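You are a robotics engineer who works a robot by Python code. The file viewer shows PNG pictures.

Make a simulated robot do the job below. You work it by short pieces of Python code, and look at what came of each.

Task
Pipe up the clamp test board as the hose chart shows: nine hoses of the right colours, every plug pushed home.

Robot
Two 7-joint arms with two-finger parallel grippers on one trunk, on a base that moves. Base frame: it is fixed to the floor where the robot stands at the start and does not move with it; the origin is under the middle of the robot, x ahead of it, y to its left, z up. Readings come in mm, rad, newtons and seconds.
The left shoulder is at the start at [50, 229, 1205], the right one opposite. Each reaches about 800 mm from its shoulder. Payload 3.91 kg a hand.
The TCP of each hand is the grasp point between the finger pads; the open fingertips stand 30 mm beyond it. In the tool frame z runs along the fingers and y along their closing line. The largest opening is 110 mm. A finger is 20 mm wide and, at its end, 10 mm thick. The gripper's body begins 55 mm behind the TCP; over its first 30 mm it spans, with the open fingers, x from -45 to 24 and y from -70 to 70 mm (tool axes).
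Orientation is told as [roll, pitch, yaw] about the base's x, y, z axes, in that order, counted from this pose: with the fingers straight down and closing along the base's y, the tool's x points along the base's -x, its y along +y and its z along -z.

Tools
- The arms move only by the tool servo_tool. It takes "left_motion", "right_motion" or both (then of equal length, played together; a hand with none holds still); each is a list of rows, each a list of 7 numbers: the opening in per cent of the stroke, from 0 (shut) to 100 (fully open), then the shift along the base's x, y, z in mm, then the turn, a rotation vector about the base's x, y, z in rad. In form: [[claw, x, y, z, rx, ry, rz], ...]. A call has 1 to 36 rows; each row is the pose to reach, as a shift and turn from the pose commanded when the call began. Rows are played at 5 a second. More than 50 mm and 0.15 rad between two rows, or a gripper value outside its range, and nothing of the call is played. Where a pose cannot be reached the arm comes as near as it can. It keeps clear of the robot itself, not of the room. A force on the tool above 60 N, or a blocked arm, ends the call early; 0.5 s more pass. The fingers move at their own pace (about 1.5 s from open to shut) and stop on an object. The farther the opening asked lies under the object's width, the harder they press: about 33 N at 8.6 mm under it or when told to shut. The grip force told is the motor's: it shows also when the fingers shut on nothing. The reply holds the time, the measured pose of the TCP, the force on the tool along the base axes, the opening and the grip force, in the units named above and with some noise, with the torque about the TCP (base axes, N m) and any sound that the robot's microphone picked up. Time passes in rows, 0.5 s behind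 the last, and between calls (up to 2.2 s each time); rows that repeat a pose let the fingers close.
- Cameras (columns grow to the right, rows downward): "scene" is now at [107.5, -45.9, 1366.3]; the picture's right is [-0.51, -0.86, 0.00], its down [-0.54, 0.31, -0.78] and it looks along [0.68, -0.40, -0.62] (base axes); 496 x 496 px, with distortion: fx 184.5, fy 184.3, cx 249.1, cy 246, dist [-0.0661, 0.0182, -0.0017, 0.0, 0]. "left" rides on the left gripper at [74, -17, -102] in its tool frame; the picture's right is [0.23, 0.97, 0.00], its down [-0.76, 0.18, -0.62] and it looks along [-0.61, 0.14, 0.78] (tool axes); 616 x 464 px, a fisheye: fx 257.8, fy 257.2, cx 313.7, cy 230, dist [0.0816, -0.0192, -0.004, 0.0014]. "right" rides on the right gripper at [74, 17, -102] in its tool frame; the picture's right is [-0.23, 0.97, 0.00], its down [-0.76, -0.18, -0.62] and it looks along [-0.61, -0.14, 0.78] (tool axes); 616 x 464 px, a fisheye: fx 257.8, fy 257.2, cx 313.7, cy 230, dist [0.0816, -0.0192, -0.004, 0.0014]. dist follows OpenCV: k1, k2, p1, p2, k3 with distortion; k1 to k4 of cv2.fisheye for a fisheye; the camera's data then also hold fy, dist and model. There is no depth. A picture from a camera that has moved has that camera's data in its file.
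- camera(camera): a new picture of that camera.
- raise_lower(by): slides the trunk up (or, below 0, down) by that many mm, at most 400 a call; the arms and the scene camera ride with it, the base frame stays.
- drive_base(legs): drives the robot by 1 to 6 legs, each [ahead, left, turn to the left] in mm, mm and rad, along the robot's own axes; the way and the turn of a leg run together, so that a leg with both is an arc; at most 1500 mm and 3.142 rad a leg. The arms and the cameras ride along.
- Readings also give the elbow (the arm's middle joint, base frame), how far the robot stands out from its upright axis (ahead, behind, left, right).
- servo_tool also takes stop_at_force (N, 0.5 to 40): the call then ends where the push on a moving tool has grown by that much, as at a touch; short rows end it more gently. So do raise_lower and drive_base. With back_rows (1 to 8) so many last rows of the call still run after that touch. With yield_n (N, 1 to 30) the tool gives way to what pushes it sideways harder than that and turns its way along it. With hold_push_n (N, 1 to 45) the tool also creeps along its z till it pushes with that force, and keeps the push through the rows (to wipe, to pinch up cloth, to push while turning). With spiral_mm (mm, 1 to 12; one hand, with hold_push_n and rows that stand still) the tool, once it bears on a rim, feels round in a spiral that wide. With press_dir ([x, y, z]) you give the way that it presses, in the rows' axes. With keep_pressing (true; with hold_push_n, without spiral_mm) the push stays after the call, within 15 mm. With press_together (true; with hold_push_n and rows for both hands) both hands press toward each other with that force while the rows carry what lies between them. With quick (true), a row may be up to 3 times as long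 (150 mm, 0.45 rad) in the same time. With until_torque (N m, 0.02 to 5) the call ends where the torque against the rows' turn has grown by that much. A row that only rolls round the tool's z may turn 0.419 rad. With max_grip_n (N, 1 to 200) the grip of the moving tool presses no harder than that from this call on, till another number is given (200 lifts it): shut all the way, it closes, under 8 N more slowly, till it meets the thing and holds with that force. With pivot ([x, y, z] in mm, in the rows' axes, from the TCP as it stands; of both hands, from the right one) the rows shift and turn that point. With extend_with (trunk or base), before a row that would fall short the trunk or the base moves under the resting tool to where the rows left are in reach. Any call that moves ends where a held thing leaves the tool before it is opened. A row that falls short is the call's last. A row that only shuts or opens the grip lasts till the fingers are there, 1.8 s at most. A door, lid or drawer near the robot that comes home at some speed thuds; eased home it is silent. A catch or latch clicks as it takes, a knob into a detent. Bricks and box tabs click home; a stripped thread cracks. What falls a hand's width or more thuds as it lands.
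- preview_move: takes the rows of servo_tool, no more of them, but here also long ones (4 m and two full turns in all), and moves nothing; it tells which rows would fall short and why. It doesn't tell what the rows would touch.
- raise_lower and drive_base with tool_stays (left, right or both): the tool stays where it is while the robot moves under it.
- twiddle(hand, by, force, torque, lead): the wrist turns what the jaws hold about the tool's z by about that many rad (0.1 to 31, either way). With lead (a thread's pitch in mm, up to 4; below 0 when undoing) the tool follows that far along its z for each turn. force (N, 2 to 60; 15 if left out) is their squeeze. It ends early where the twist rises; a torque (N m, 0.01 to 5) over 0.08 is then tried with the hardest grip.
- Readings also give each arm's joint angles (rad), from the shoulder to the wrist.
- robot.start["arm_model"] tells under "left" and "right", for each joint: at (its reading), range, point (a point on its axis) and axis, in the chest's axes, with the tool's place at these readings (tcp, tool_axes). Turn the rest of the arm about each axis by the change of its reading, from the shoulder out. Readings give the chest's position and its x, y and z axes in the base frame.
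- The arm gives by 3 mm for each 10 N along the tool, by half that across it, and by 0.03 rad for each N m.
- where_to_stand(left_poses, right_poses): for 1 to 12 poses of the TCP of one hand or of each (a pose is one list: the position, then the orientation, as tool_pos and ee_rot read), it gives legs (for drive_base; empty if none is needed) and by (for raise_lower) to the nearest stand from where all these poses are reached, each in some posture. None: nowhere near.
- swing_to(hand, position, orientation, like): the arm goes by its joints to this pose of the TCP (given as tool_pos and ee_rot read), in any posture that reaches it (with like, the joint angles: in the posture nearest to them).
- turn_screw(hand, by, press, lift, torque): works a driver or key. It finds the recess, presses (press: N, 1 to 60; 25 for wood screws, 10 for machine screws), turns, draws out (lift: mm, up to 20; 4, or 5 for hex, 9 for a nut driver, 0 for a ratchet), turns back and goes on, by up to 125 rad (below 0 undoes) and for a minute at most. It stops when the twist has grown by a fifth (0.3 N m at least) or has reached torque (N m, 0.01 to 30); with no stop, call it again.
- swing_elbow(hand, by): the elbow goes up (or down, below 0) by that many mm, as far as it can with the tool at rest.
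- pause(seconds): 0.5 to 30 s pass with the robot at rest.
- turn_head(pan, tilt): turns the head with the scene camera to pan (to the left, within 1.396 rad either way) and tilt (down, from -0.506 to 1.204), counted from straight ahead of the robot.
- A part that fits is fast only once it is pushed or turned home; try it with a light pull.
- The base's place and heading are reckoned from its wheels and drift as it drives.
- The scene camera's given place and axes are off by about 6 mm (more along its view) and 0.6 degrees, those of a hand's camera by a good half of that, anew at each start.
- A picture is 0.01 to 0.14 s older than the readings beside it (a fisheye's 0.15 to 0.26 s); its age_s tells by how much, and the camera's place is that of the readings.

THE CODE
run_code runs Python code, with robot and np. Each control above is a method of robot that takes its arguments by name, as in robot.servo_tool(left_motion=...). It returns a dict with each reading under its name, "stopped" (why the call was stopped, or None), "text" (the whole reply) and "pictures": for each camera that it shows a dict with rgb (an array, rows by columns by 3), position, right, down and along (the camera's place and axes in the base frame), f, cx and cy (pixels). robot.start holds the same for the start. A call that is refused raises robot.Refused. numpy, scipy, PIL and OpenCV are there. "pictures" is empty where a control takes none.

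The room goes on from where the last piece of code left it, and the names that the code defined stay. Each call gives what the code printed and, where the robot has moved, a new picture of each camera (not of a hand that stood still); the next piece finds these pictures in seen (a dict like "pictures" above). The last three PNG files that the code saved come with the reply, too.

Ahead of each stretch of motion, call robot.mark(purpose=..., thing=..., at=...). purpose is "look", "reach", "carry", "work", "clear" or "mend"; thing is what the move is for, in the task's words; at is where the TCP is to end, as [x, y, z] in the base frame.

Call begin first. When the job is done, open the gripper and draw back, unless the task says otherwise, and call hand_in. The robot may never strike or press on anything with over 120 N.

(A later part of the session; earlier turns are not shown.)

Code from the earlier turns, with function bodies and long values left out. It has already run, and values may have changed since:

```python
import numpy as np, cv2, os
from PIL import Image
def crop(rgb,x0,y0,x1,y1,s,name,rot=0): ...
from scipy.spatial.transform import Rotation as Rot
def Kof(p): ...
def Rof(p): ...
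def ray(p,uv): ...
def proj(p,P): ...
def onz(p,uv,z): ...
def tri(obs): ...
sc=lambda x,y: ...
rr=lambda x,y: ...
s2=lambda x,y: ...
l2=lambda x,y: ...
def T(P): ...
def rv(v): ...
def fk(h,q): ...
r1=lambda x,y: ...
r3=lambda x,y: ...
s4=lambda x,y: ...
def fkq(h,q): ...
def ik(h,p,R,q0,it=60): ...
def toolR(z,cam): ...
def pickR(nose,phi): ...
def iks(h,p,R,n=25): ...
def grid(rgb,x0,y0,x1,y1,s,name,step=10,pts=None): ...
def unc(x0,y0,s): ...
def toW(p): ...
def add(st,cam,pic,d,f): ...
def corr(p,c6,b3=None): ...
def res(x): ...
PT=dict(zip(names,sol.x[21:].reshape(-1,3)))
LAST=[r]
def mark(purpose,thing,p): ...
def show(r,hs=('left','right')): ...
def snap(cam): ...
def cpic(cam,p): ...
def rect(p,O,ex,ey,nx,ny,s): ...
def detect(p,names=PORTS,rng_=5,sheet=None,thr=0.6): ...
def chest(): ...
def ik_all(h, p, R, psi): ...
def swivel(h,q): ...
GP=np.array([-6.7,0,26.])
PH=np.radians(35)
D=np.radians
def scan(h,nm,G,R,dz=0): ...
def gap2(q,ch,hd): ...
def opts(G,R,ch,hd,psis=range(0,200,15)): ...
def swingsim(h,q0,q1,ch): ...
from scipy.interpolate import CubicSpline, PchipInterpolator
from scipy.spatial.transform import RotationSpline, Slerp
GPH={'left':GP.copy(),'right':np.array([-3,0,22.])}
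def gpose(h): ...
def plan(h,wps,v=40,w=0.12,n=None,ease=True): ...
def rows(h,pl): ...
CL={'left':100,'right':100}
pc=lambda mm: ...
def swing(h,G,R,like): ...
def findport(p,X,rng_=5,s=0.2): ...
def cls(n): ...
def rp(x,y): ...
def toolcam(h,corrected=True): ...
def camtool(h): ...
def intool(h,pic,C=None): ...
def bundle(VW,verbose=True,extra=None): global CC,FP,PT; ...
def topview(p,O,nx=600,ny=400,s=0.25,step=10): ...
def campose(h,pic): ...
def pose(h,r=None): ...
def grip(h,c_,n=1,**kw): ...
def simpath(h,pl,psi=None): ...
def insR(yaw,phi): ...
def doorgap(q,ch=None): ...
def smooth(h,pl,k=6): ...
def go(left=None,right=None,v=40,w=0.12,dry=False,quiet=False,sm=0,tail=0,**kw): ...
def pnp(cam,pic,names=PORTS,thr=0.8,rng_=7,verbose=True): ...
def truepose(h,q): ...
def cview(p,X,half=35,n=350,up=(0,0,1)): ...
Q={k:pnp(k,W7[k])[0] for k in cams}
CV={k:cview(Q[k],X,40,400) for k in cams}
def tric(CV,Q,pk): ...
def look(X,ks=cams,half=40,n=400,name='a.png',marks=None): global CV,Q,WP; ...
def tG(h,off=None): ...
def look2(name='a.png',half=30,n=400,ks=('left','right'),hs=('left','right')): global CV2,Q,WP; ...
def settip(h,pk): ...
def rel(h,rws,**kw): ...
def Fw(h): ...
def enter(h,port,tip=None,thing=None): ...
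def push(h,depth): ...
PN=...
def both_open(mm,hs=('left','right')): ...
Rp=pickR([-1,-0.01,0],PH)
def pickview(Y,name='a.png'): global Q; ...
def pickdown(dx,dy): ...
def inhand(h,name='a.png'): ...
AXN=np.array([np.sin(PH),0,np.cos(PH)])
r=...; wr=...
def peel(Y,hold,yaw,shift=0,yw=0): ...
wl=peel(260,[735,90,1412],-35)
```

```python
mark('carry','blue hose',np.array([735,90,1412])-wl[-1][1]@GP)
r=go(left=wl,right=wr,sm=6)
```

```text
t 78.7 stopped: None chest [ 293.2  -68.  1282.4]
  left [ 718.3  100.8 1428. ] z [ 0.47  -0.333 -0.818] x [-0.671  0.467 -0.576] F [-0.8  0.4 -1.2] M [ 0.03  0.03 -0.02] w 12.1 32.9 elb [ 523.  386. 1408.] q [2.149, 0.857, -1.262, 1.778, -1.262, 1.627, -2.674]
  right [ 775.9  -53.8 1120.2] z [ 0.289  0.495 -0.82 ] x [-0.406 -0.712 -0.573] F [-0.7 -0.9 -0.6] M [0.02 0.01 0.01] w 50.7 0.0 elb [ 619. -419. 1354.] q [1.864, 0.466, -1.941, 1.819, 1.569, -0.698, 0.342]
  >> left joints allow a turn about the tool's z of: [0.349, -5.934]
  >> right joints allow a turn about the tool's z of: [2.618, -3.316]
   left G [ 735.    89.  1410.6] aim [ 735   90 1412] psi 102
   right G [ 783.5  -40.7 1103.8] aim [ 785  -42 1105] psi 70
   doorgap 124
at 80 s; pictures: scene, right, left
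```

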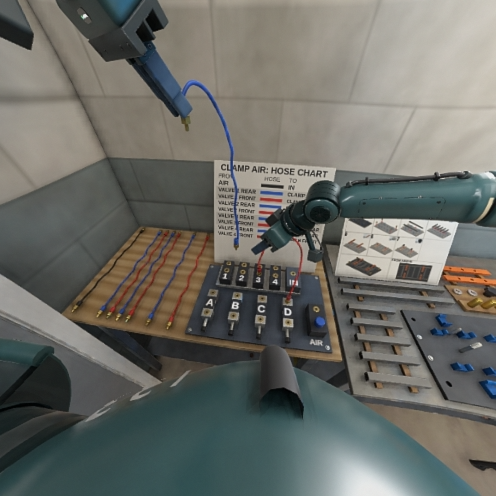

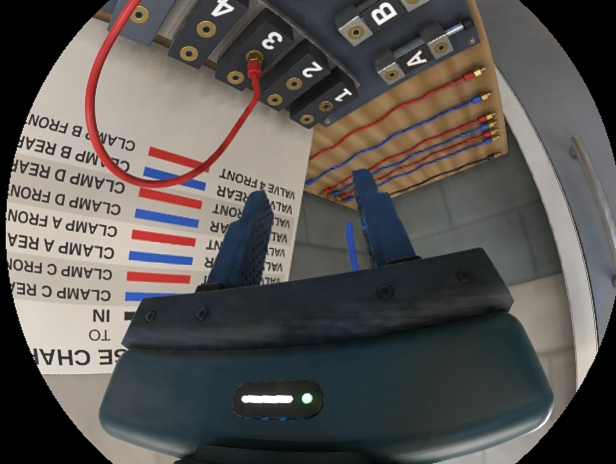

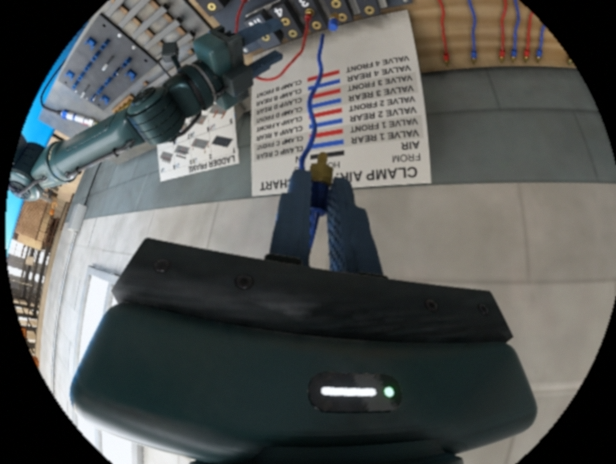

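```python
r=robot.pause(seconds=6);LAST[0]=r;print(r['clock'])
look([826,29,1100],half=60,n=400)
```

```text
89.3
scene 13 rings rms 0.06 shift [ 0.1 -0.2  0.1] rot [-0.5  0.2 -1.1]
left 4 rings rms 0.06 shift [ 0.2 -0.3 -0.4] rot [ 0.  -0.5  0.1]
right 10 rings rms 0.09 shift [ 0.2 -2.3  0.8] rot [-0.8 -0.3 -2.1]
at 89 s; pictures: scene, a.png
```

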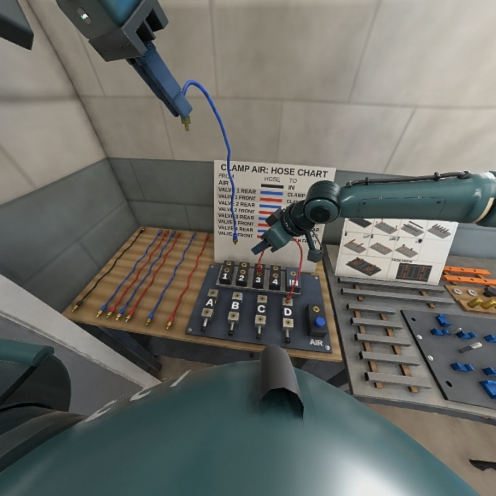

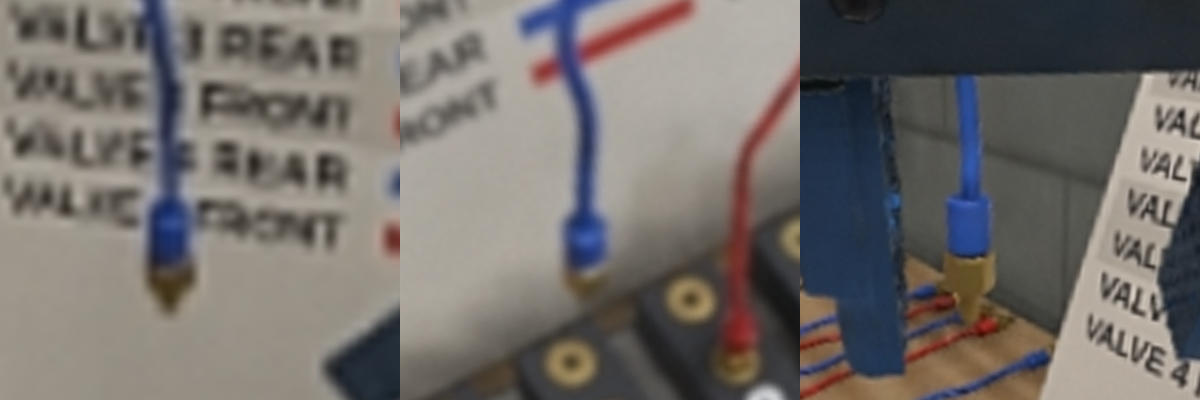

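```python
def reachplug(Xs,thing):
    Gt=tG('right');G,R=gpose('right')
    mark('reach','free plug of the '+thing,Xs-R@GPH['right'])
    r=go(right=[(G+(Xs-Gt),R,pc(30))],v=25,tail=1)
    look(lambda:tG('right'),ks=['left','right'],n=500,marks=lambda:[tG('right')]);print('true G',tG('right').round(1))
Xs,e=tric(CV,Q,dict(scene=(171,232),left=(186,239),right=(168,226)));print(Xs,e)
Xt,e=tric(CV,Q,dict(scene=(168,314),right=(170,324)));print(Xt,e,np.linalg.norm(Xt-Xs))
reachplug(Xs,'blue hose')
```

```text
[ 820.2342   36.7576 1090.8855] [array([-0.1, -0. ]), array([-0.1, -0.3]), array([-0.5,  0.3])]
[ 820.6022   37.9337 1057.127 ] [array([ 0. , -0.1]), array([ 0.1, -0.2])] 33.781000591419115
t 91.0 stopped: None chest [ 293.5  -67.4 1282.4]
  right [ 812.2   27.  1105.5] z [ 0.284  0.498 -0.819] x [-0.409 -0.71  -0.573] F [ 0.5  1.1 -0.7] M [ 0.02 -0.01 -0.05] w 30.4 0.1 elb [ 643. -338. 1337.] q [1.763, 0.192, -1.888, 1.497, 1.618, -0.714, 0.29]
  >> right joints allow a turn about the tool's z of: [3.316, -3.142]
   right G [ 819.7   40.1 1089.2] aim [ 819.9   39.  1090. ] psi 71
left 2 rings rms 0.03 shift [ 0.2 -0.1  0.1] rot [-0.6 -0.2  0.3]
right 5 rings rms 0.08 shift [-0.8 -1.1  1.5] rot [-1.2  0.7 -0.5]
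true G [ 818.9   39.  1090.9]
at 91 s; pictures: scene, right, a.png
```

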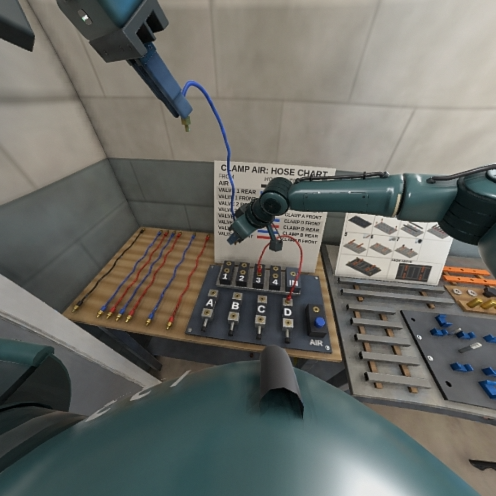

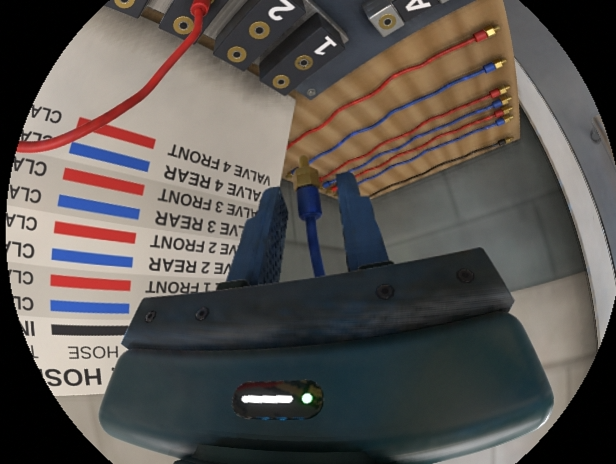

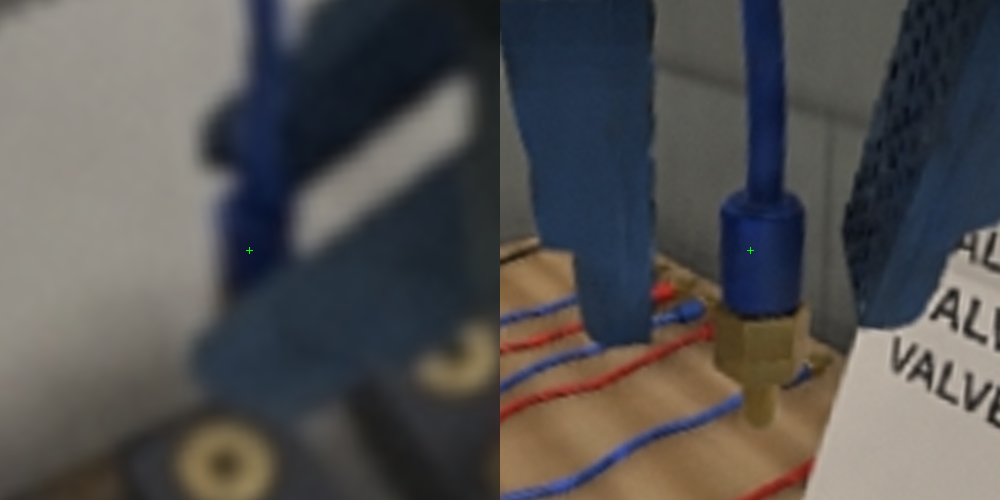

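```python
r=grip('right',0)
job=dict(left='v3r',right='Df')
NT={'left':GP+33*AXN,'right':GPH['right']+33.5*AXN}
def hov(n): return PT[n]+[0,0,33+15]
wl=[([800,40,1230],insR(D(-50),PH),0),([855,-5,1060],insR(D(-65),PH),0),(hov('v3r'),insR(D(-65),PH),0)]
wr=[([720,-30,1090],insR(D(50),PH),0),([668,-120,1030],insR(D(35),PH),0),(hov('Df'),insR(D(30),PH),0)]
go(left=wl,right=wr,v=35,dry=True)
```

```text
t 91.8 stopped: None chest [ 293.5  -67.4 1282.4]
  right [ 812.4   26.8 1105.5] z [ 0.285  0.498 -0.819] x [-0.409 -0.71  -0.573] F [ 0.7 -0.5  0. ] M [ 0.03 -0.04 -0.01] w 12.4 33.6 elb [ 643. -338. 1337.] q [1.763, 0.192, -1.888, 1.497, 1.618, -0.714, 0.29]
  >> right joints allow a turn about the tool's z of: [3.316, -3.142]
16 rows left hand would fall short: row 8, 9, 10, 11, 12, 13, 14, 15, 16 (row 8: joint 7 at its end (1 is at the shoulder); short by 16.0 mm and 0.035 rad; the last pose is in reach with the trunk moved by -50.0 mm; with extend_with the robot looks for a place from which the rows are in reach)
  gaps {60: 148, 75: 123, 90: 115}
at 92 s; pictures: scene, right
```

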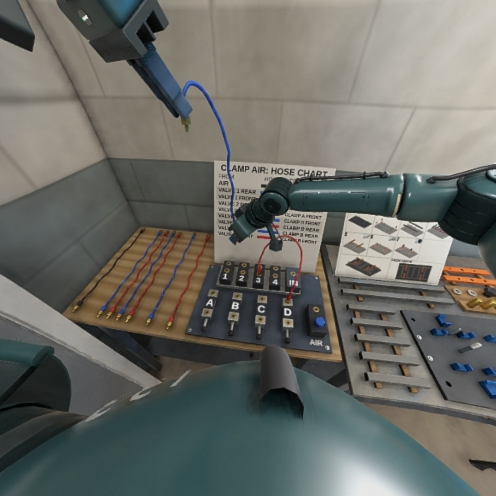

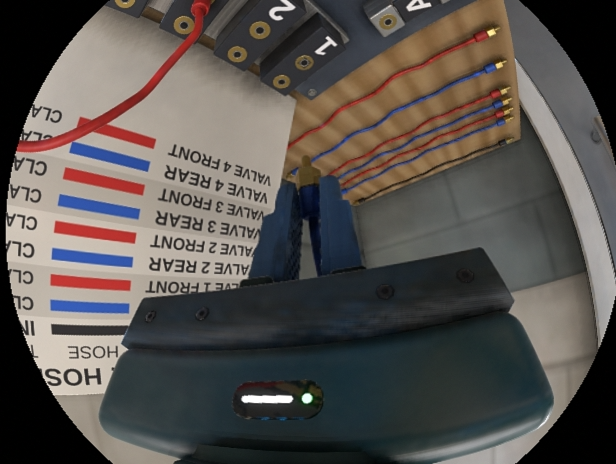

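```python
def table(h,G,yaws,psis=(60,75,90,105,120,135),sg=1,dz=0):
    for yaw in yaws:
        R=insR(D(yaw),PH);o=[]
        for psi in psis:
            so=[q for q in ik_all(h,np.array(G)-R@GPH[h]-chest()-[0,0,dz],R,D(psi)) if np.sign(q[5])==sg]
            o.append('%d:'%psi+('%5.2f %5.2f %5.2f'%tuple(so[0][4:]) if so else '   -     -     - '))
        print(yaw,' | '.join(o))
for G in (hov('v3r'),[855,-5,1060],[800,40,1230],hov('v1r'),hov('Ar')):
    print(np.round(G));table('left',G,(-35,-45,-55,-65))
```

```text
[871. -42. 960.]
-35 60:-2.06  0.51 -2.14 | 75:-2.11  0.67 -2.31 | 90:-2.19  0.83 -2.45 | 105:-2.28  0.98 -2.60 | 120:-2.39  1.11 -2.75 | 135:-2.52  1.23 -2.90
-45 60:-1.81  0.42 -2.56 | 75:-1.90  0.59 -2.67 | 90:-2.01  0.76 -2.77 | 105:-2.12  0.92 -2.89 | 120:   -     -     -  | 135:   -     -     - 
-55 60:   -     -     -  | 75:   -     -     -  | 90:   -     -     -  | 105:   -     -     -  | 120:-2.08  1.05  2.99 | 135:-2.23  1.20  2.89
-65 60:-1.01  0.44  2.62 | 75:-1.33  0.59  2.75 | 90:-1.56  0.75  2.78 | 105:-1.75  0.92  2.77 | 120:-1.92  1.08  2.71 | 135:-2.10  1.23  2.64
[ 855   -5 1060]
-35 60:-1.82  0.59 -2.31 | 75:-1.91  0.79 -2.41 | 90:-2.01  0.98 -2.51 | 105:-2.12  1.16 -2.62 | 120:-2.24  1.33 -2.74 | 135:-2.38  1.48 -2.88
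-45 60:-1.58  0.52 -2.71 | 75:-1.73  0.72 -2.74 | 90:-1.85  0.91 -2.80 | 105:-1.98  1.10 -2.88 | 120:-2.11  1.28 -2.98 | 135:   -     -     - 
-55 60:   -     -     -  | 75:   -     -     -  | 90:   -     -     -  | 105:   -     -     -  | 120:   -     -     -  | 135:-2.13  1.44  2.97
-65 60:-0.97  0.55  2.66 | 75:-1.26  0.72  2.80 | 90:-1.48  0.90  2.85 | 105:-1.66  1.09  2.85 | 120:-1.83  1.27  2.81 | 135:-2.00  1.45  2.75
[ 800   40 1230]
-35 60:-1.30  0.79 -2.62 | 75:-1.47  1.00 -2.57 | 90:-1.61  1.22 -2.56 | 105:-1.75  1.44 -2.59 | 120:-1.89  1.66 -2.64 | 135:-2.05  1.86 -2.73
-45 60:-1.10  0.75 -2.97 | 75:-1.32  0.95 -2.87 | 90:-1.49  1.16 -2.82 | 105:-1.64  1.38 -2.82 | 120:-1.78  1.59 -2.85 | 135:-1.94  1.80 -2.91
-55 60:-0.90  0.76  2.97 | 75:   -     -     -  | 90:   -     -     -  | 105:   -     -     -  | 120:   -     -     -  | 135:   -     -     - 
-65 60:-0.73  0.81  2.64 | 75:-1.00  0.97  2.82 | 90:-1.21  1.15  2.92 | 105:-1.39  1.35  2.98 | 120:-1.56  1.55  3.00 | 135:-1.72  1.76  2.98
[869.  78. 960.]
-35 60:-1.95  0.41 -2.45 | 75:-1.99  0.59 -2.61 | 90:-2.06  0.77 -2.74 | 105:-2.15  0.93 -2.88 | 120:   -     -     -  | 135:   -     -     - 
-45 60:   -     -     -  | 75:   -     -     -  | 90:   -     -     -  | 105:   -     -     -  | 120:-2.09  1.08  3.00 | 135:-2.23  1.24  2.89
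-55 60:-1.10  0.40  2.68 | 75:-1.40  0.57  2.80 | 90:-1.61  0.75  2.82 | 105:-1.78  0.93  2.79 | 120:-1.94  1.10  2.73 | 135:-2.10  1.27  2.65
-65 60:-0.81  0.51  2.24 | 75:-1.15  0.65  2.41 | 90:-1.40  0.82  2.48 | 105:-1.61  0.99  2.50 | 120:-1.80  1.15  2.47 | 135:-1.98  1.32  2.42
[742. 106. 944.]
-35 60:-2.63  0.53 -1.90 | 75:-2.46  0.66 -2.24 | 90:-2.39  0.81 -2.50 | 105:-2.38  0.97 -2.72 | 120:-2.41  1.13 -2.91 | 135:   -     -     - 
-45 60:-2.40  0.39 -2.29 | 75:-2.23  0.56 -2.63 | 90:-2.18  0.74 -2.85 | 105:   -     -     -  | 120:   -     -     -  | 135:-2.31  1.28  2.94
-55 60:-1.94  0.30 -2.89 | 75:   -     -     -  | 90:   -     -     -  | 105:-1.99  0.93  2.95 | 120:-2.07  1.13  2.84 | 135:-2.17  1.32  2.72
-65 60:-1.38  0.32  2.70 | 75:-1.57  0.54  2.75 | 90:-1.70  0.75  2.72 | 105:-1.81  0.96  2.67 | 120:-1.93  1.17  2.60 | 135:-2.05  1.37  2.50
at 92 s; pictures: none, as the robot has not moved
```

```python
wl=[([800,40,1230],insR(D(-37),PH),0),([855,-15,1060],insR(D(-42),PH),0),(hov('v3r'),insR(D(-48),PH),0)]
go(left=wl,right=wr,v=35,dry=True)
mark('carry','blue hose to valve 3 rear and clamp D front',hov('Df')-wr[-1][1]@GPH['right'])
r=go(left=wl,right=wr,v=35,tail=1)
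look2(n=500)
```

```text
16 rows every row is in reach
  gaps {60: 150, 75: 125, 90: 117}
t 95.7 stopped: None chest [ 293.   -67.  1280.6]
  left [856.  -27.9 981.3] z [ 0.386 -0.427 -0.817] x [-0.55   0.605 -0.576] F [-0.6 -0.3 -0.5] M [0.   0.01 0.  ] w 12.1 32.8 elb [ 616.  293. 1215.] q [1.354, 0.499, -1.719, 1.489, -1.918, 0.71, -2.85]
  right [ 661.8 -158.7  960.4] z [ 0.499  0.284 -0.819] x [-0.711 -0.406 -0.574] F [-1.   0.5 -0.3] M [ 0.    0.01 -0.02] w 12.4 32.8 elb [ 601. -475. 1262.] q [1.548, 0.661, -2.231, 2.29, 0.374, -0.998, 1.6]
  >> left joints allow a turn about the tool's z of: [0.175, -6.283]
  >> right joints allow a turn about the tool's z of: [3.142, -5.061]
   left G [869.8 -43.1 963.9] aim [870.7 -41.9 960.3] psi 87
   right G [ 674.9 -151.2  944.1] aim [ 673.2 -149.7  944.1] psi 72
   doorgap 220
left 7 rings rms 0.14 shift [ 1.  -0.9 -1. ] rot [-1.   2.1  2.3]
right 5 rings rms 0.07 shift [ 0.3 -1.3  0.5] rot [ 0.3 -0.3 -1.8]
left tip [871.2 -43.8 930. ] port [870.7 -41.9 912.3]
right tip [ 675.2 -152.6  911. ] port [ 673.2 -149.7  896.1]
at 96 s; pictures: scene, right, left, a.png
```

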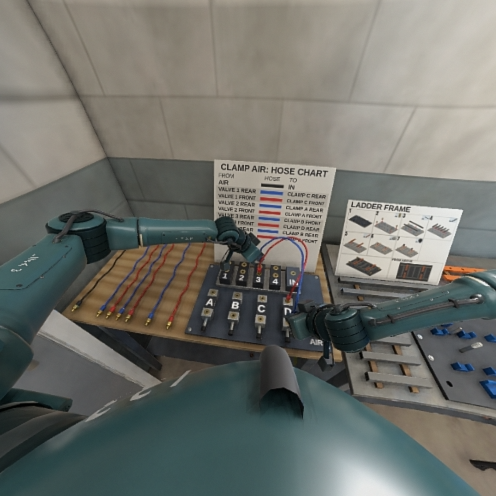

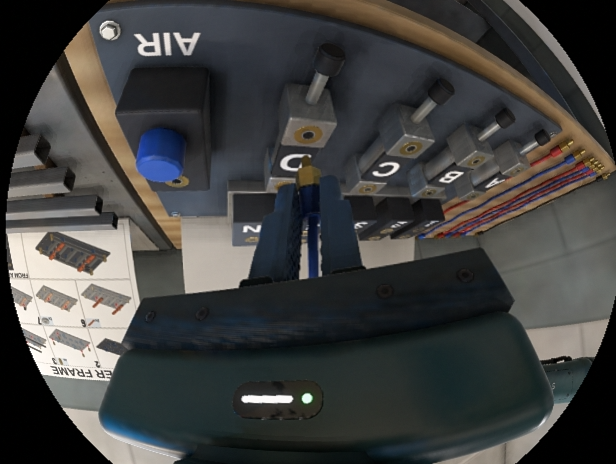

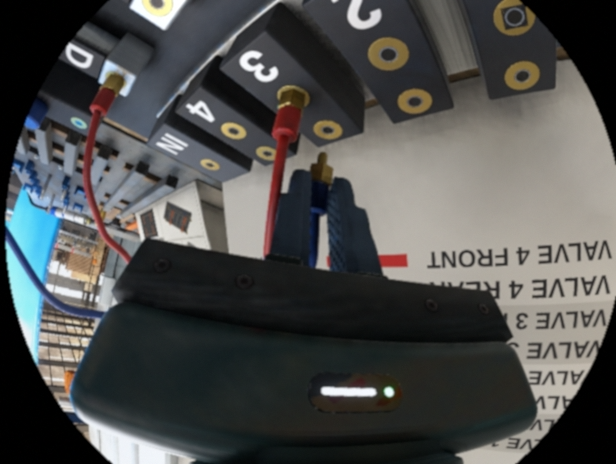

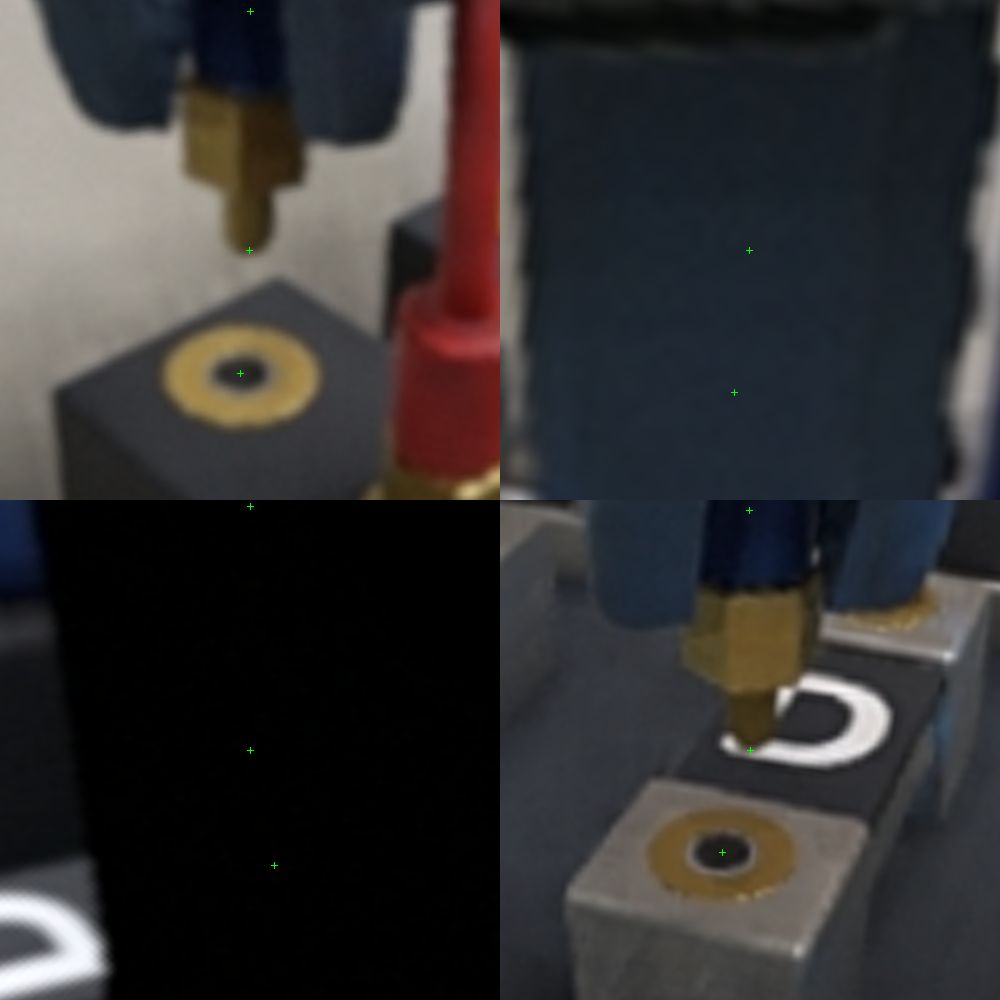

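```python
def enter(h,port,tip=None):
    tip=tG(h,NT[h]) if tip is None else tip
    d=PT[port]-tip;hz=-d[2]
    mark('work','plug into '+PN[port],pose(h)[0]+d-[0,0,12])
    f0=Fw(h)
    rws=[(0,[d[0]*.7,d[1]*.7,-(hz-3)*.35]),(0,[d[0],d[1],-(hz-3)*.75]),(0,[d[0],d[1],-(hz-2)]),(0,[d[0],d[1],-hz-1.5]),(0,[d[0],d[1],-hz-4]),(0,[d[0],d[1],-hz-6])]
    z0=gpose(h)[0][2];r=rel(h,rws,stop_at_force=6)
    depth=z0-gpose(h)[0][2]-hz;print('depth by reading',round(depth,1))
    return (r['stopped'] is None) and (Fw(h)-f0)[2]<3
def push(h,tot=15):
    r=rel(h,[(0,[0,0,-z]) for z in np.linspace(0,tot,7)[1:]],stop_at_force=28)
    return 'snap' in r['text']
def ease(h):
    up=max(0,Fw(h)[2])/1.6+2.5
    return rel(h,[(0,[0,0,up*.55]),(0,[0,0,up])])
def plug(h):
    global Q
    Q[h]=pnp(h,snap(h))[0]
    if enter(h,job[h]) and push(h):
        ease(h);return True
    return False
ok=plug('right');print(ok)
if ok: ok=plug('left');print(ok)
look2(n=400)
```

```text
right 4 rings rms 0.03 shift [ 0.1 -1.2  0.5] rot [-0.1 -0.9 -1.7]
right t 97.4 G [ 672.5 -147.7  926.5] F [-0.4  0.9  2.1] w 12.4 | None []
depth by reading 2.6
right t 98.9 G [ 673.3 -146.8  916.2] F [-1.8 -0.9 15.7] w 12.4 | None ['heard: snap']
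right t 99.7 G [ 674.4 -147.   918.3] F [ 2.1  3.8 -3.9] w 12.4 | None []
True
left 7 rings rms 0.14 shift [ 1.2 -0.6 -1. ] rot [-0.5  2.3  2.5]
left t 101.8 G [869.5 -39.6 942.4] F [-0.4  0.1  0.4] w 12.1 | stopped in row 6 (left hand): the force on the tool changed by as much as was asked; the commanded pose now lies on the row's line, as far along as the tool got []
depth by reading 3.9
False
left 7 rings rms 0.12 shift [ 0.1 -0.6  0.4] rot [-5.2  0.1  2.8]
right 3 rings rms 0.05 shift [-0.1 -1.8 -0.3] rot [ 0.4 -1.  -2.8]
left tip [870.4 -40.3 910.5] port [870.7 -41.9 912.3]
right tip [ 674.1 -149.   884.6] port [ 673.2 -149.7  896.1]
at 102 s; pictures: scene, right, left, a.png
```

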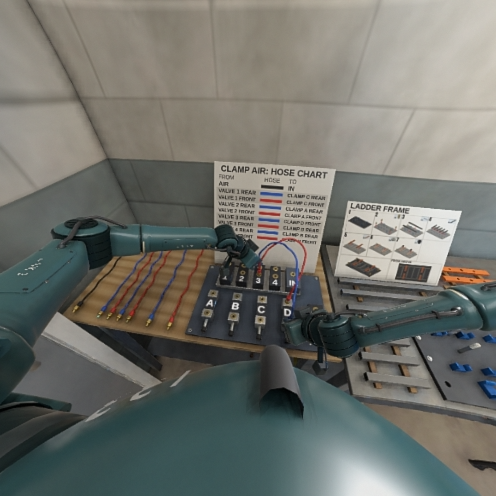

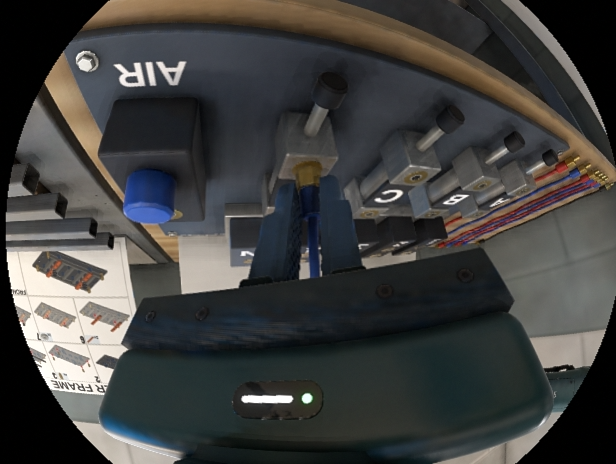

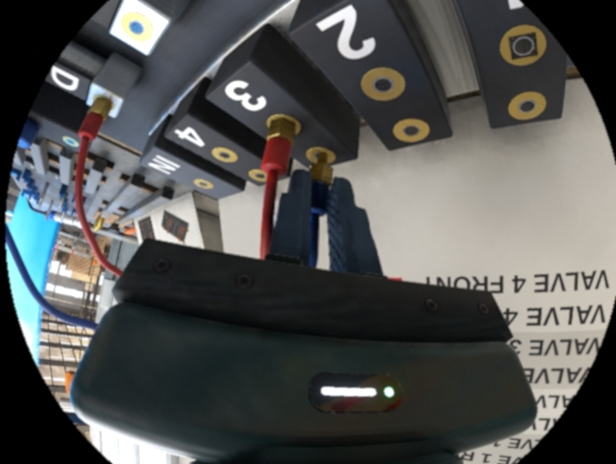

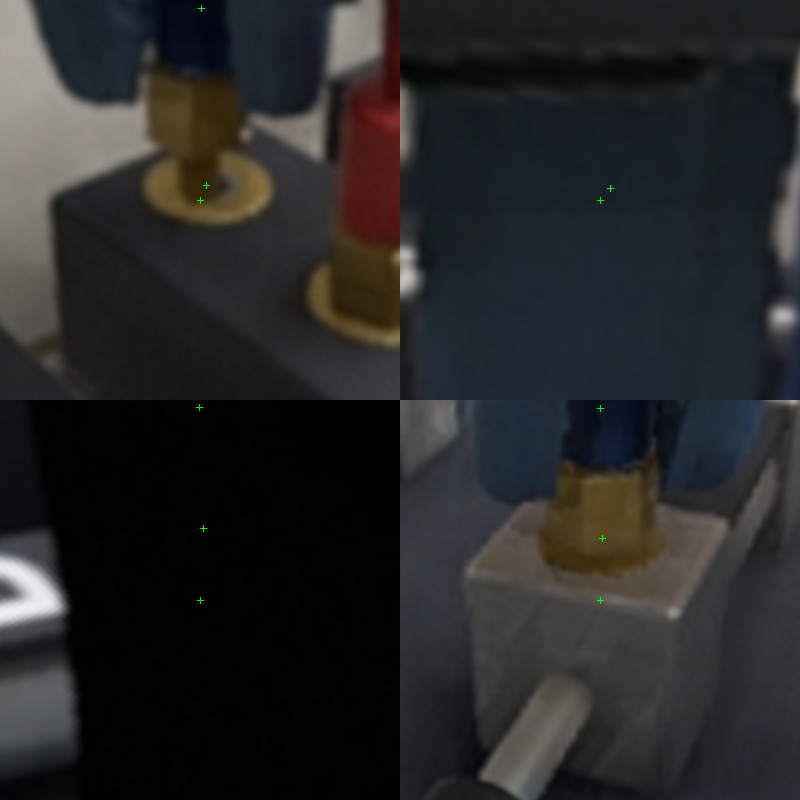

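```python
r=rel('left',[(0,[0.2,-1.8,-0.5]),(0,[0.2,-1.8,-2.5]),(0,[0.2,-1.8,-4.5])],stop_at_force=7)
if r['stopped'] is None and Fw('left')[2]<4:
    ok=push('left');print(ok)
    if ok: ease('left')
look2(n=500,hs=('left',),ks=('left',))
```

```text
left t 102.8 G [871.4 -42.6 941.8] F [1.1 0.7 1.8] w 12.1 | None []
left t 104.5 G [870.3 -41.7 933. ] F [-0.9  1.3 10.9] w 12.1 | None ['heard: snap']
True
left t 105.1 G [872.3 -41.7 932.2] F [ 2.6 -1.1 -4.4] w 12.1 | None []
left 6 rings rms 0.49 shift [-0.7 -1.4 -0.5] rot [-2.9  0.5 -0.6]
left tip [872.  -43.  899.1] port [870.7 -41.9 912.3]
at 105 s; pictures: scene, left, a.png
```

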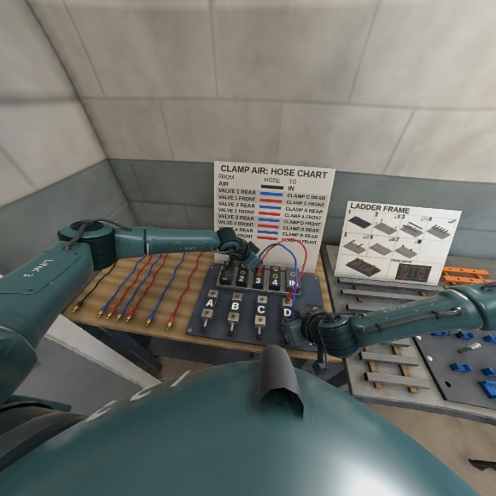

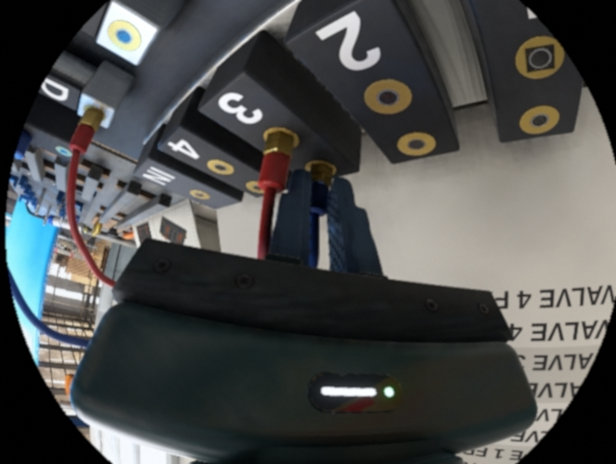

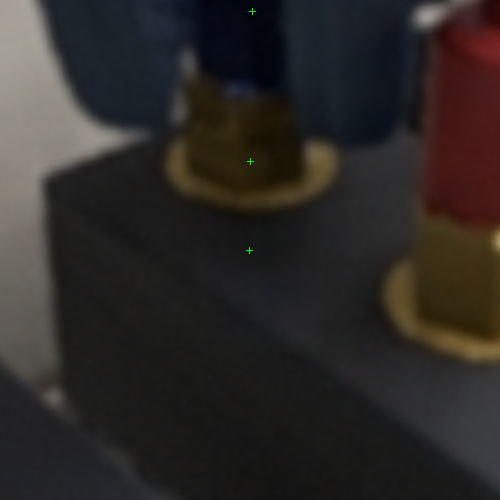

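```python
def release(wl_mm=22,wr_mm=22):
    r=robot.servo_tool(left_motion=[[pc(wl_mm),0,0,0,0,0,0]],right_motion=[[pc(wr_mm),0,0,0,0,0,0]]);LAST[0]=r;CL['left']=pc(wl_mm);CL['right']=pc(wr_mm)
    print('open',r['left_gripper_width'],r['right_gripper_width'],r['stopped'],Fw('left').round(1),Fw('right').round(1))
mark('clear','blue hose',[640,-190,1010])
release(17,22)
Gl,Rl=gpose('left');Gr,Rr=gpose('right')
wl=[(Gl-Rl[:,2]*40+[0,5,0],Rl,pc(17)),([810,45,1010],insR(D(-40),D(28)),pc(22)),([720,160,1010],insR(D(-15),D(-15)),pc(22)),([650,290,925],Rp,pc(22)),([639,297,878],Rp,pc(22))]
wr=[(Gr-Rr[:,2]*45,Rr,pc(22)),([660,-130,1110],insR(D(40),D(25)),pc(50))]
go(left=wl,right=wr,dry=True)
```

```text
open 16.9 21.7 None [-0.1 -0.5  0. ] [ 0.2  0.6 -0.9]
19 rows every row is in reach
  gaps {60: 146, 75: 129, 90: 123}
at 106 s; pictures: scene, right, left
```

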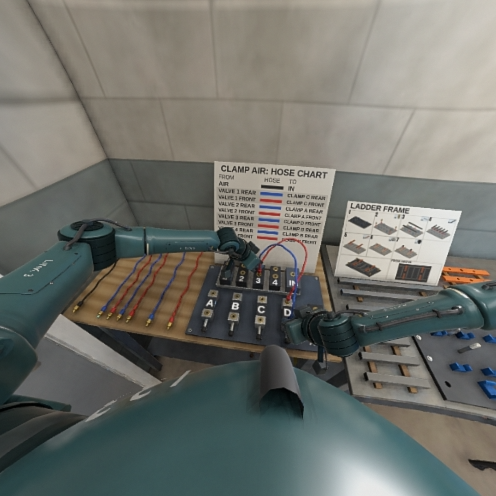

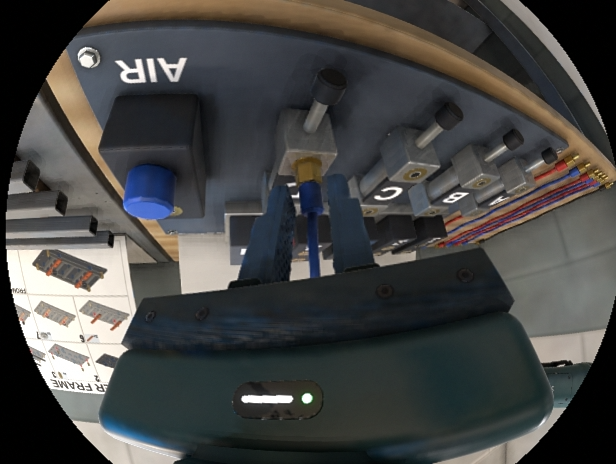

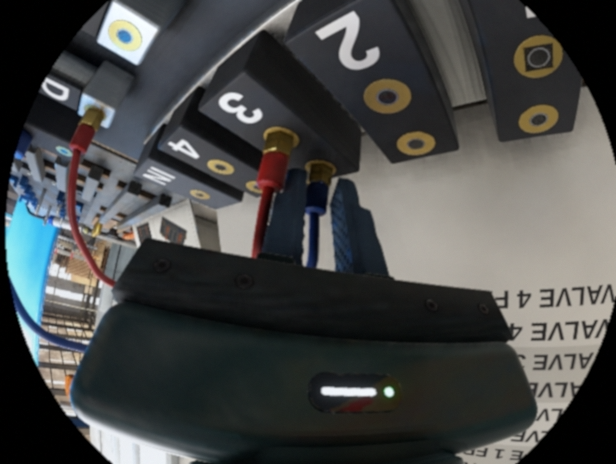

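```python
wr=[(Gr-Rr[:,2]*45,Rr,pc(22)),([640,-130,1100],insR(D(38),D(25)),pc(50))]
go(left=wl,right=wr,dry=True)
mark('reach','blue hose plug',np.array([639,297,878])-Rp@GP)
r=go(left=wl,right=wr,tail=1)
pickview(297)
grid(snap('scene')['rgb'],190,190,350,360,5,'b.png')
```

```text
19 rows every row is in reach
  gaps {60: 146, 75: 129, 90: 123}
t 111.4 stopped: None chest [ 292.4  -66.8 1285.4]
  left [654.5 298.8 898.7] z [-0.818 -0.012 -0.575] x [-0.575 -0.004  0.818] F [ 0.2 -0.2  0. ] M [-0.03  0.04 -0.01] w 21.5 0.0 elb [ 573.  344. 1187.] q [1.197, 0.693, -1.932, 0.941, -1.216, 1.85, -2.916]
  right [ 629.5 -136.  1115. ] z [ 0.334  0.262 -0.905] x [-0.712 -0.559 -0.424] F [ 0.2 -0.2 -0.6] M [ 0.01 -0.04 -0.02] w 50.1 0.0 elb [ 581. -473. 1383.] q [1.99, 0.654, -1.969, 2.438, 1.255, -1.044, 1.218]
  >> left joints allow a turn about the tool's z of: [0.0, -5.934]
  >> right joints allow a turn about the tool's z of: [1.92, -4.712]
   left G [637.1 298.5 878.2] aim [639 297 878] psi 65
   right G [ 638.9 -128.6 1096.4] aim [ 640 -130 1100] psi 70
   doorgap 162
at 111 s; pictures: scene, right, left, a.png, b.png
```

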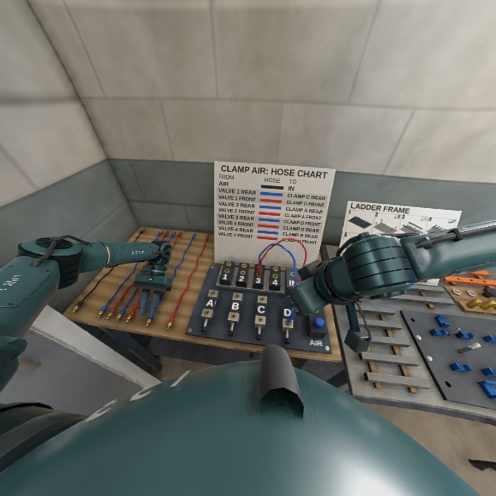

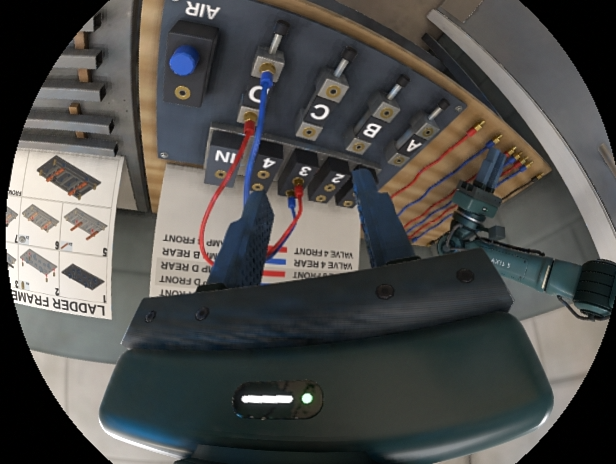

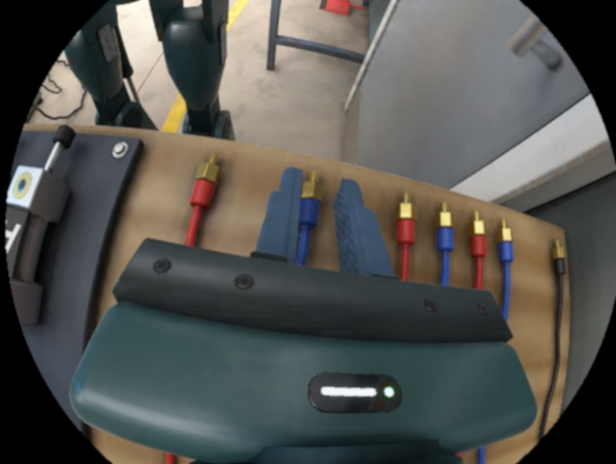

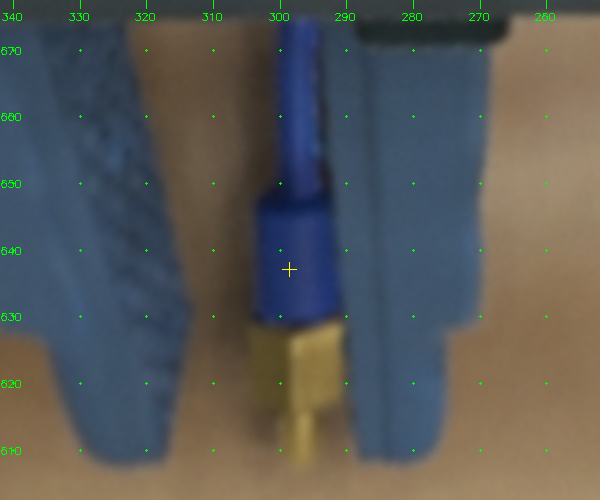

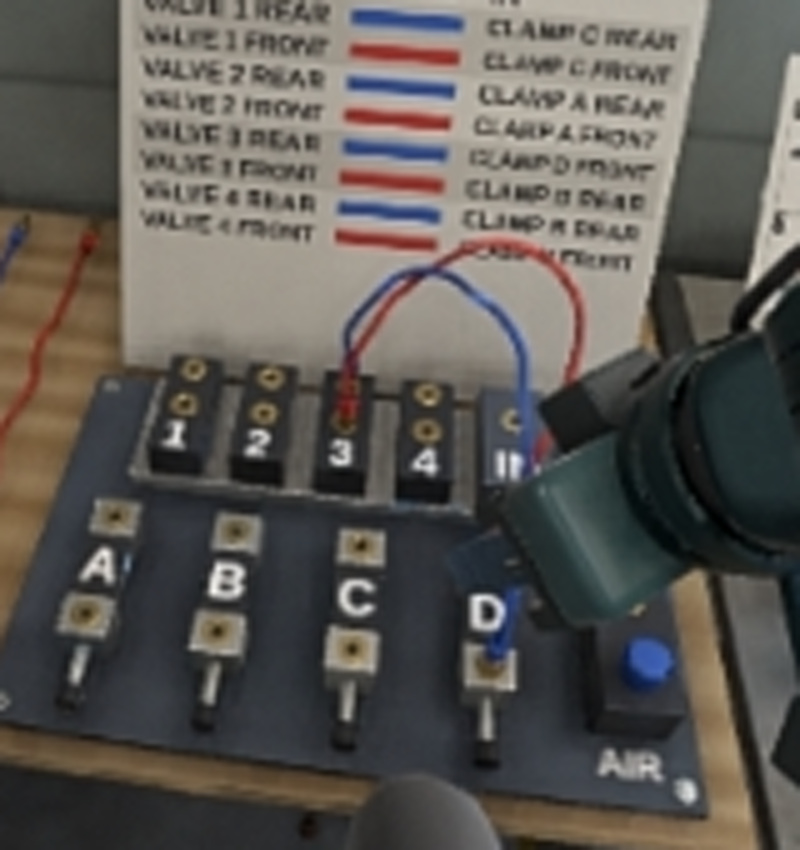

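```python
print(robot.preview_move(left_motion=[[20,0,0,-27,0,0,0]])['text'])
r=pickdown(0.5,-1.2)
if r['stopped']:
    r=grip('left',0);inhand('left')
    wl=peel(296,[735,95,1412],-32,shift=12)
    wr=[([690,-85,1125],insR(D(42),PH),pc(50)),([758,-18,1098],insR(D(45),PH),pc(50))]
    go(left=wl,right=wr,sm=6,dry=True)
```

```text
every row is in reach
left t 113.4 G [637.3 296.9 857.3] F [ 1.   0.4 -0.7] w 21.5 | stopped in row 7 (left hand): the force on the tool changed by as much as was asked; the commanded pose now lies on the row's line, as far along as the tool got []
t 114.0 stopped: None chest [ 292.4  -66.9 1285.4]
  left [656.1 295.9 878.9] z [-0.818 -0.012 -0.575] x [-0.575 -0.005  0.818] F [0.6 0.1 0. ] M [-0.02  0.01  0.02] w 12.0 32.9 elb [ 575.  332. 1172.] q [1.15, 0.641, -1.929, 0.848, -1.223, 1.833, -2.957]
  >> left joints allow a turn about the tool's z of: [0.0, -6.109]
30 rows every row is in reach
  gaps {60: 120, 75: 101, 90: 89}
at 114 s; pictures: scene, left, a.png
```

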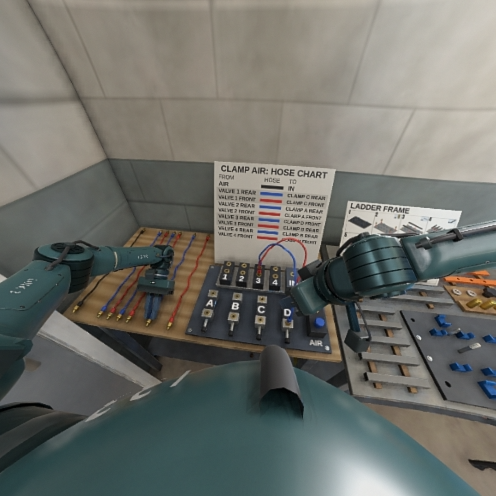

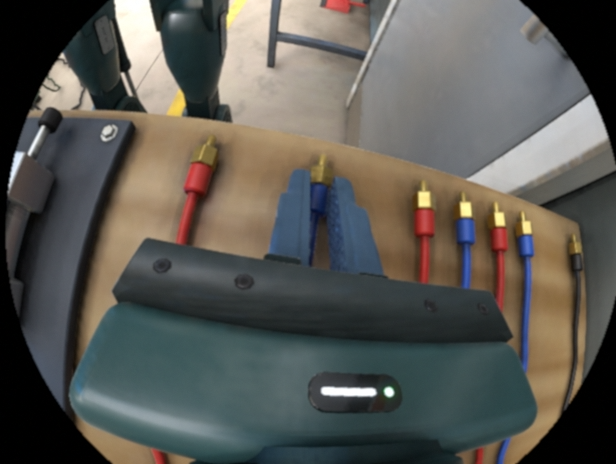

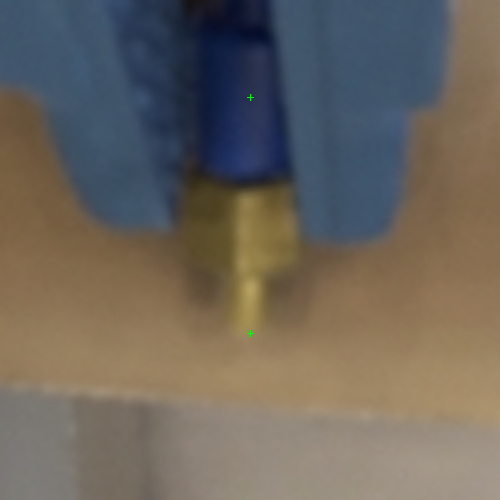

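```python
def plan(h,wps,v=40,w=0.12,n=None,ease=True):
    G0,R0_=gpose(h);c0=CL[h]
    Gs=np.array([G0]+[np.array(x[0],float) for x in wps]);Rs=Rot.from_matrix([R0_]+[x[1] for x in wps]);cs=[c0]+[x[2] for x in wps]
    seg=np.maximum(np.maximum(np.linalg.norm(np.diff(Gs,axis=0),axis=1)/v,(Rs[1:]*Rs[:-1].inv()).magnitude()/w),[x[3] if len(x)>3 else 0.05 for x in wps])
    t=np.r_[0,np.cumsum(seg)]
    pg=PchipInterpolator(t,Gs);sl=Slerp(t,Rs)
    N=n or int(np.ceil(t[-1]+(1 if ease and t[-1]>1.5 else 0)))
    while True:
        u=np.arange(1,N+1)/N
        if ease and N>=4:
            wt=np.ones(N);wt[0]=wt[-1]=0.5;u=np.cumsum(wt)/wt.sum()
        tt=np.clip(u*t[-1],0,t[-1]);out=[]
        for x in tt:
            R=sl(x).as_matrix();out.append((pg(x)-R@GPH[h],R,float(np.interp(x,t,cs))))
        P=np.array([pose(h)[0]]+[o[0] for o in out]);RR=Rot.from_matrix([R0_]+[o[1] for o in out])
        if np.linalg.norm(np.diff(P,axis=0),axis=1).max()<49 and (RR[1:]*RR[:-1].inv()).magnitude().max()<0.147: return out
        N+=1
def peel(Y,hold,yaw,shift=0,yw=0):
    Yf=Y+14;Xe=950+108*(1-np.cos(D(yw)));Ye=Yf-108*np.sin(D(yw))
    return [([662,Y+1-shift*.3,964],insR(D(0),D(-45)),0),([734,Y+4-shift,1085],insR(D(0),D(-20)),0),([843,Y+8-shift,1160],insR(D(yw*.6),D(10)),0),
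            ([Xe,Ye,1185],insR(D(yw),PH),0),([Xe,Ye,1250],insR(D(yw),PH),0,5),([800,215,1355],insR(D(-10),PH),0),(hold,insR(D(yaw),PH),0)]
wl=peel(296,[735,95,1412],-32,shift=12)
go(left=wl,right=wr,sm=6,dry=True)
mark('carry','blue hose',np.array([735,95,1412])-wl[-1][1]@GP)
r=go(left=wl,right=wr,sm=6)
look([823,46,1091],half=60,n=400)
```

```text
34 rows every row is in reach
  gaps {60: 120, 75: 101, 90: 89}
t 121.2 stopped: None chest [ 292.4  -68.5 1285.4]
  left [ 718.7  106.9 1429.1] z [ 0.484 -0.303 -0.821] x [-0.695  0.437 -0.571] F [-0.3  0.9  0.2] M [0.03 0.04 0.03] w 11.9 33.3 elb [ 514.  385. 1413.] q [2.18, 0.871, -1.302, 1.794, -1.271, 1.621, -2.634]
  right [ 746.8  -29.3 1117.1] z [ 0.41   0.401 -0.819] x [-0.579 -0.58  -0.574] F [ 0.7 -1.   0. ] M [-0.01 -0.02  0.  ] w 50.1 0.1 elb [ 628. -391. 1363.] q [1.861, 0.365, -1.922, 1.944, 1.208, -0.841, 0.997]
  >> left joints allow a turn about the tool's z of: [0.349, -5.76]
  >> right joints allow a turn about the tool's z of: [3.142, -4.712]
   left G [ 736.    96.  1411.6] aim [ 735   95 1412] psi 101
   right G [ 757.6  -18.7 1100.8] aim [ 758  -18 1098] psi 69
   doorgap 122
scene 12 rings rms 0.06 shift [-0.  -0.2  0.2] rot [-0.4  0.  -1.2]
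left 4 rings rms 0.03 shift [ 0.1 -0.6  0.1] rot [-1.  -0.3 -1.5]
right 10 rings rms 0.06 shift [-0.7 -1.3 -0.1] rot [-1.   0.1 -1.2]
at 124 s; pictures: scene, right, left, a.png
```

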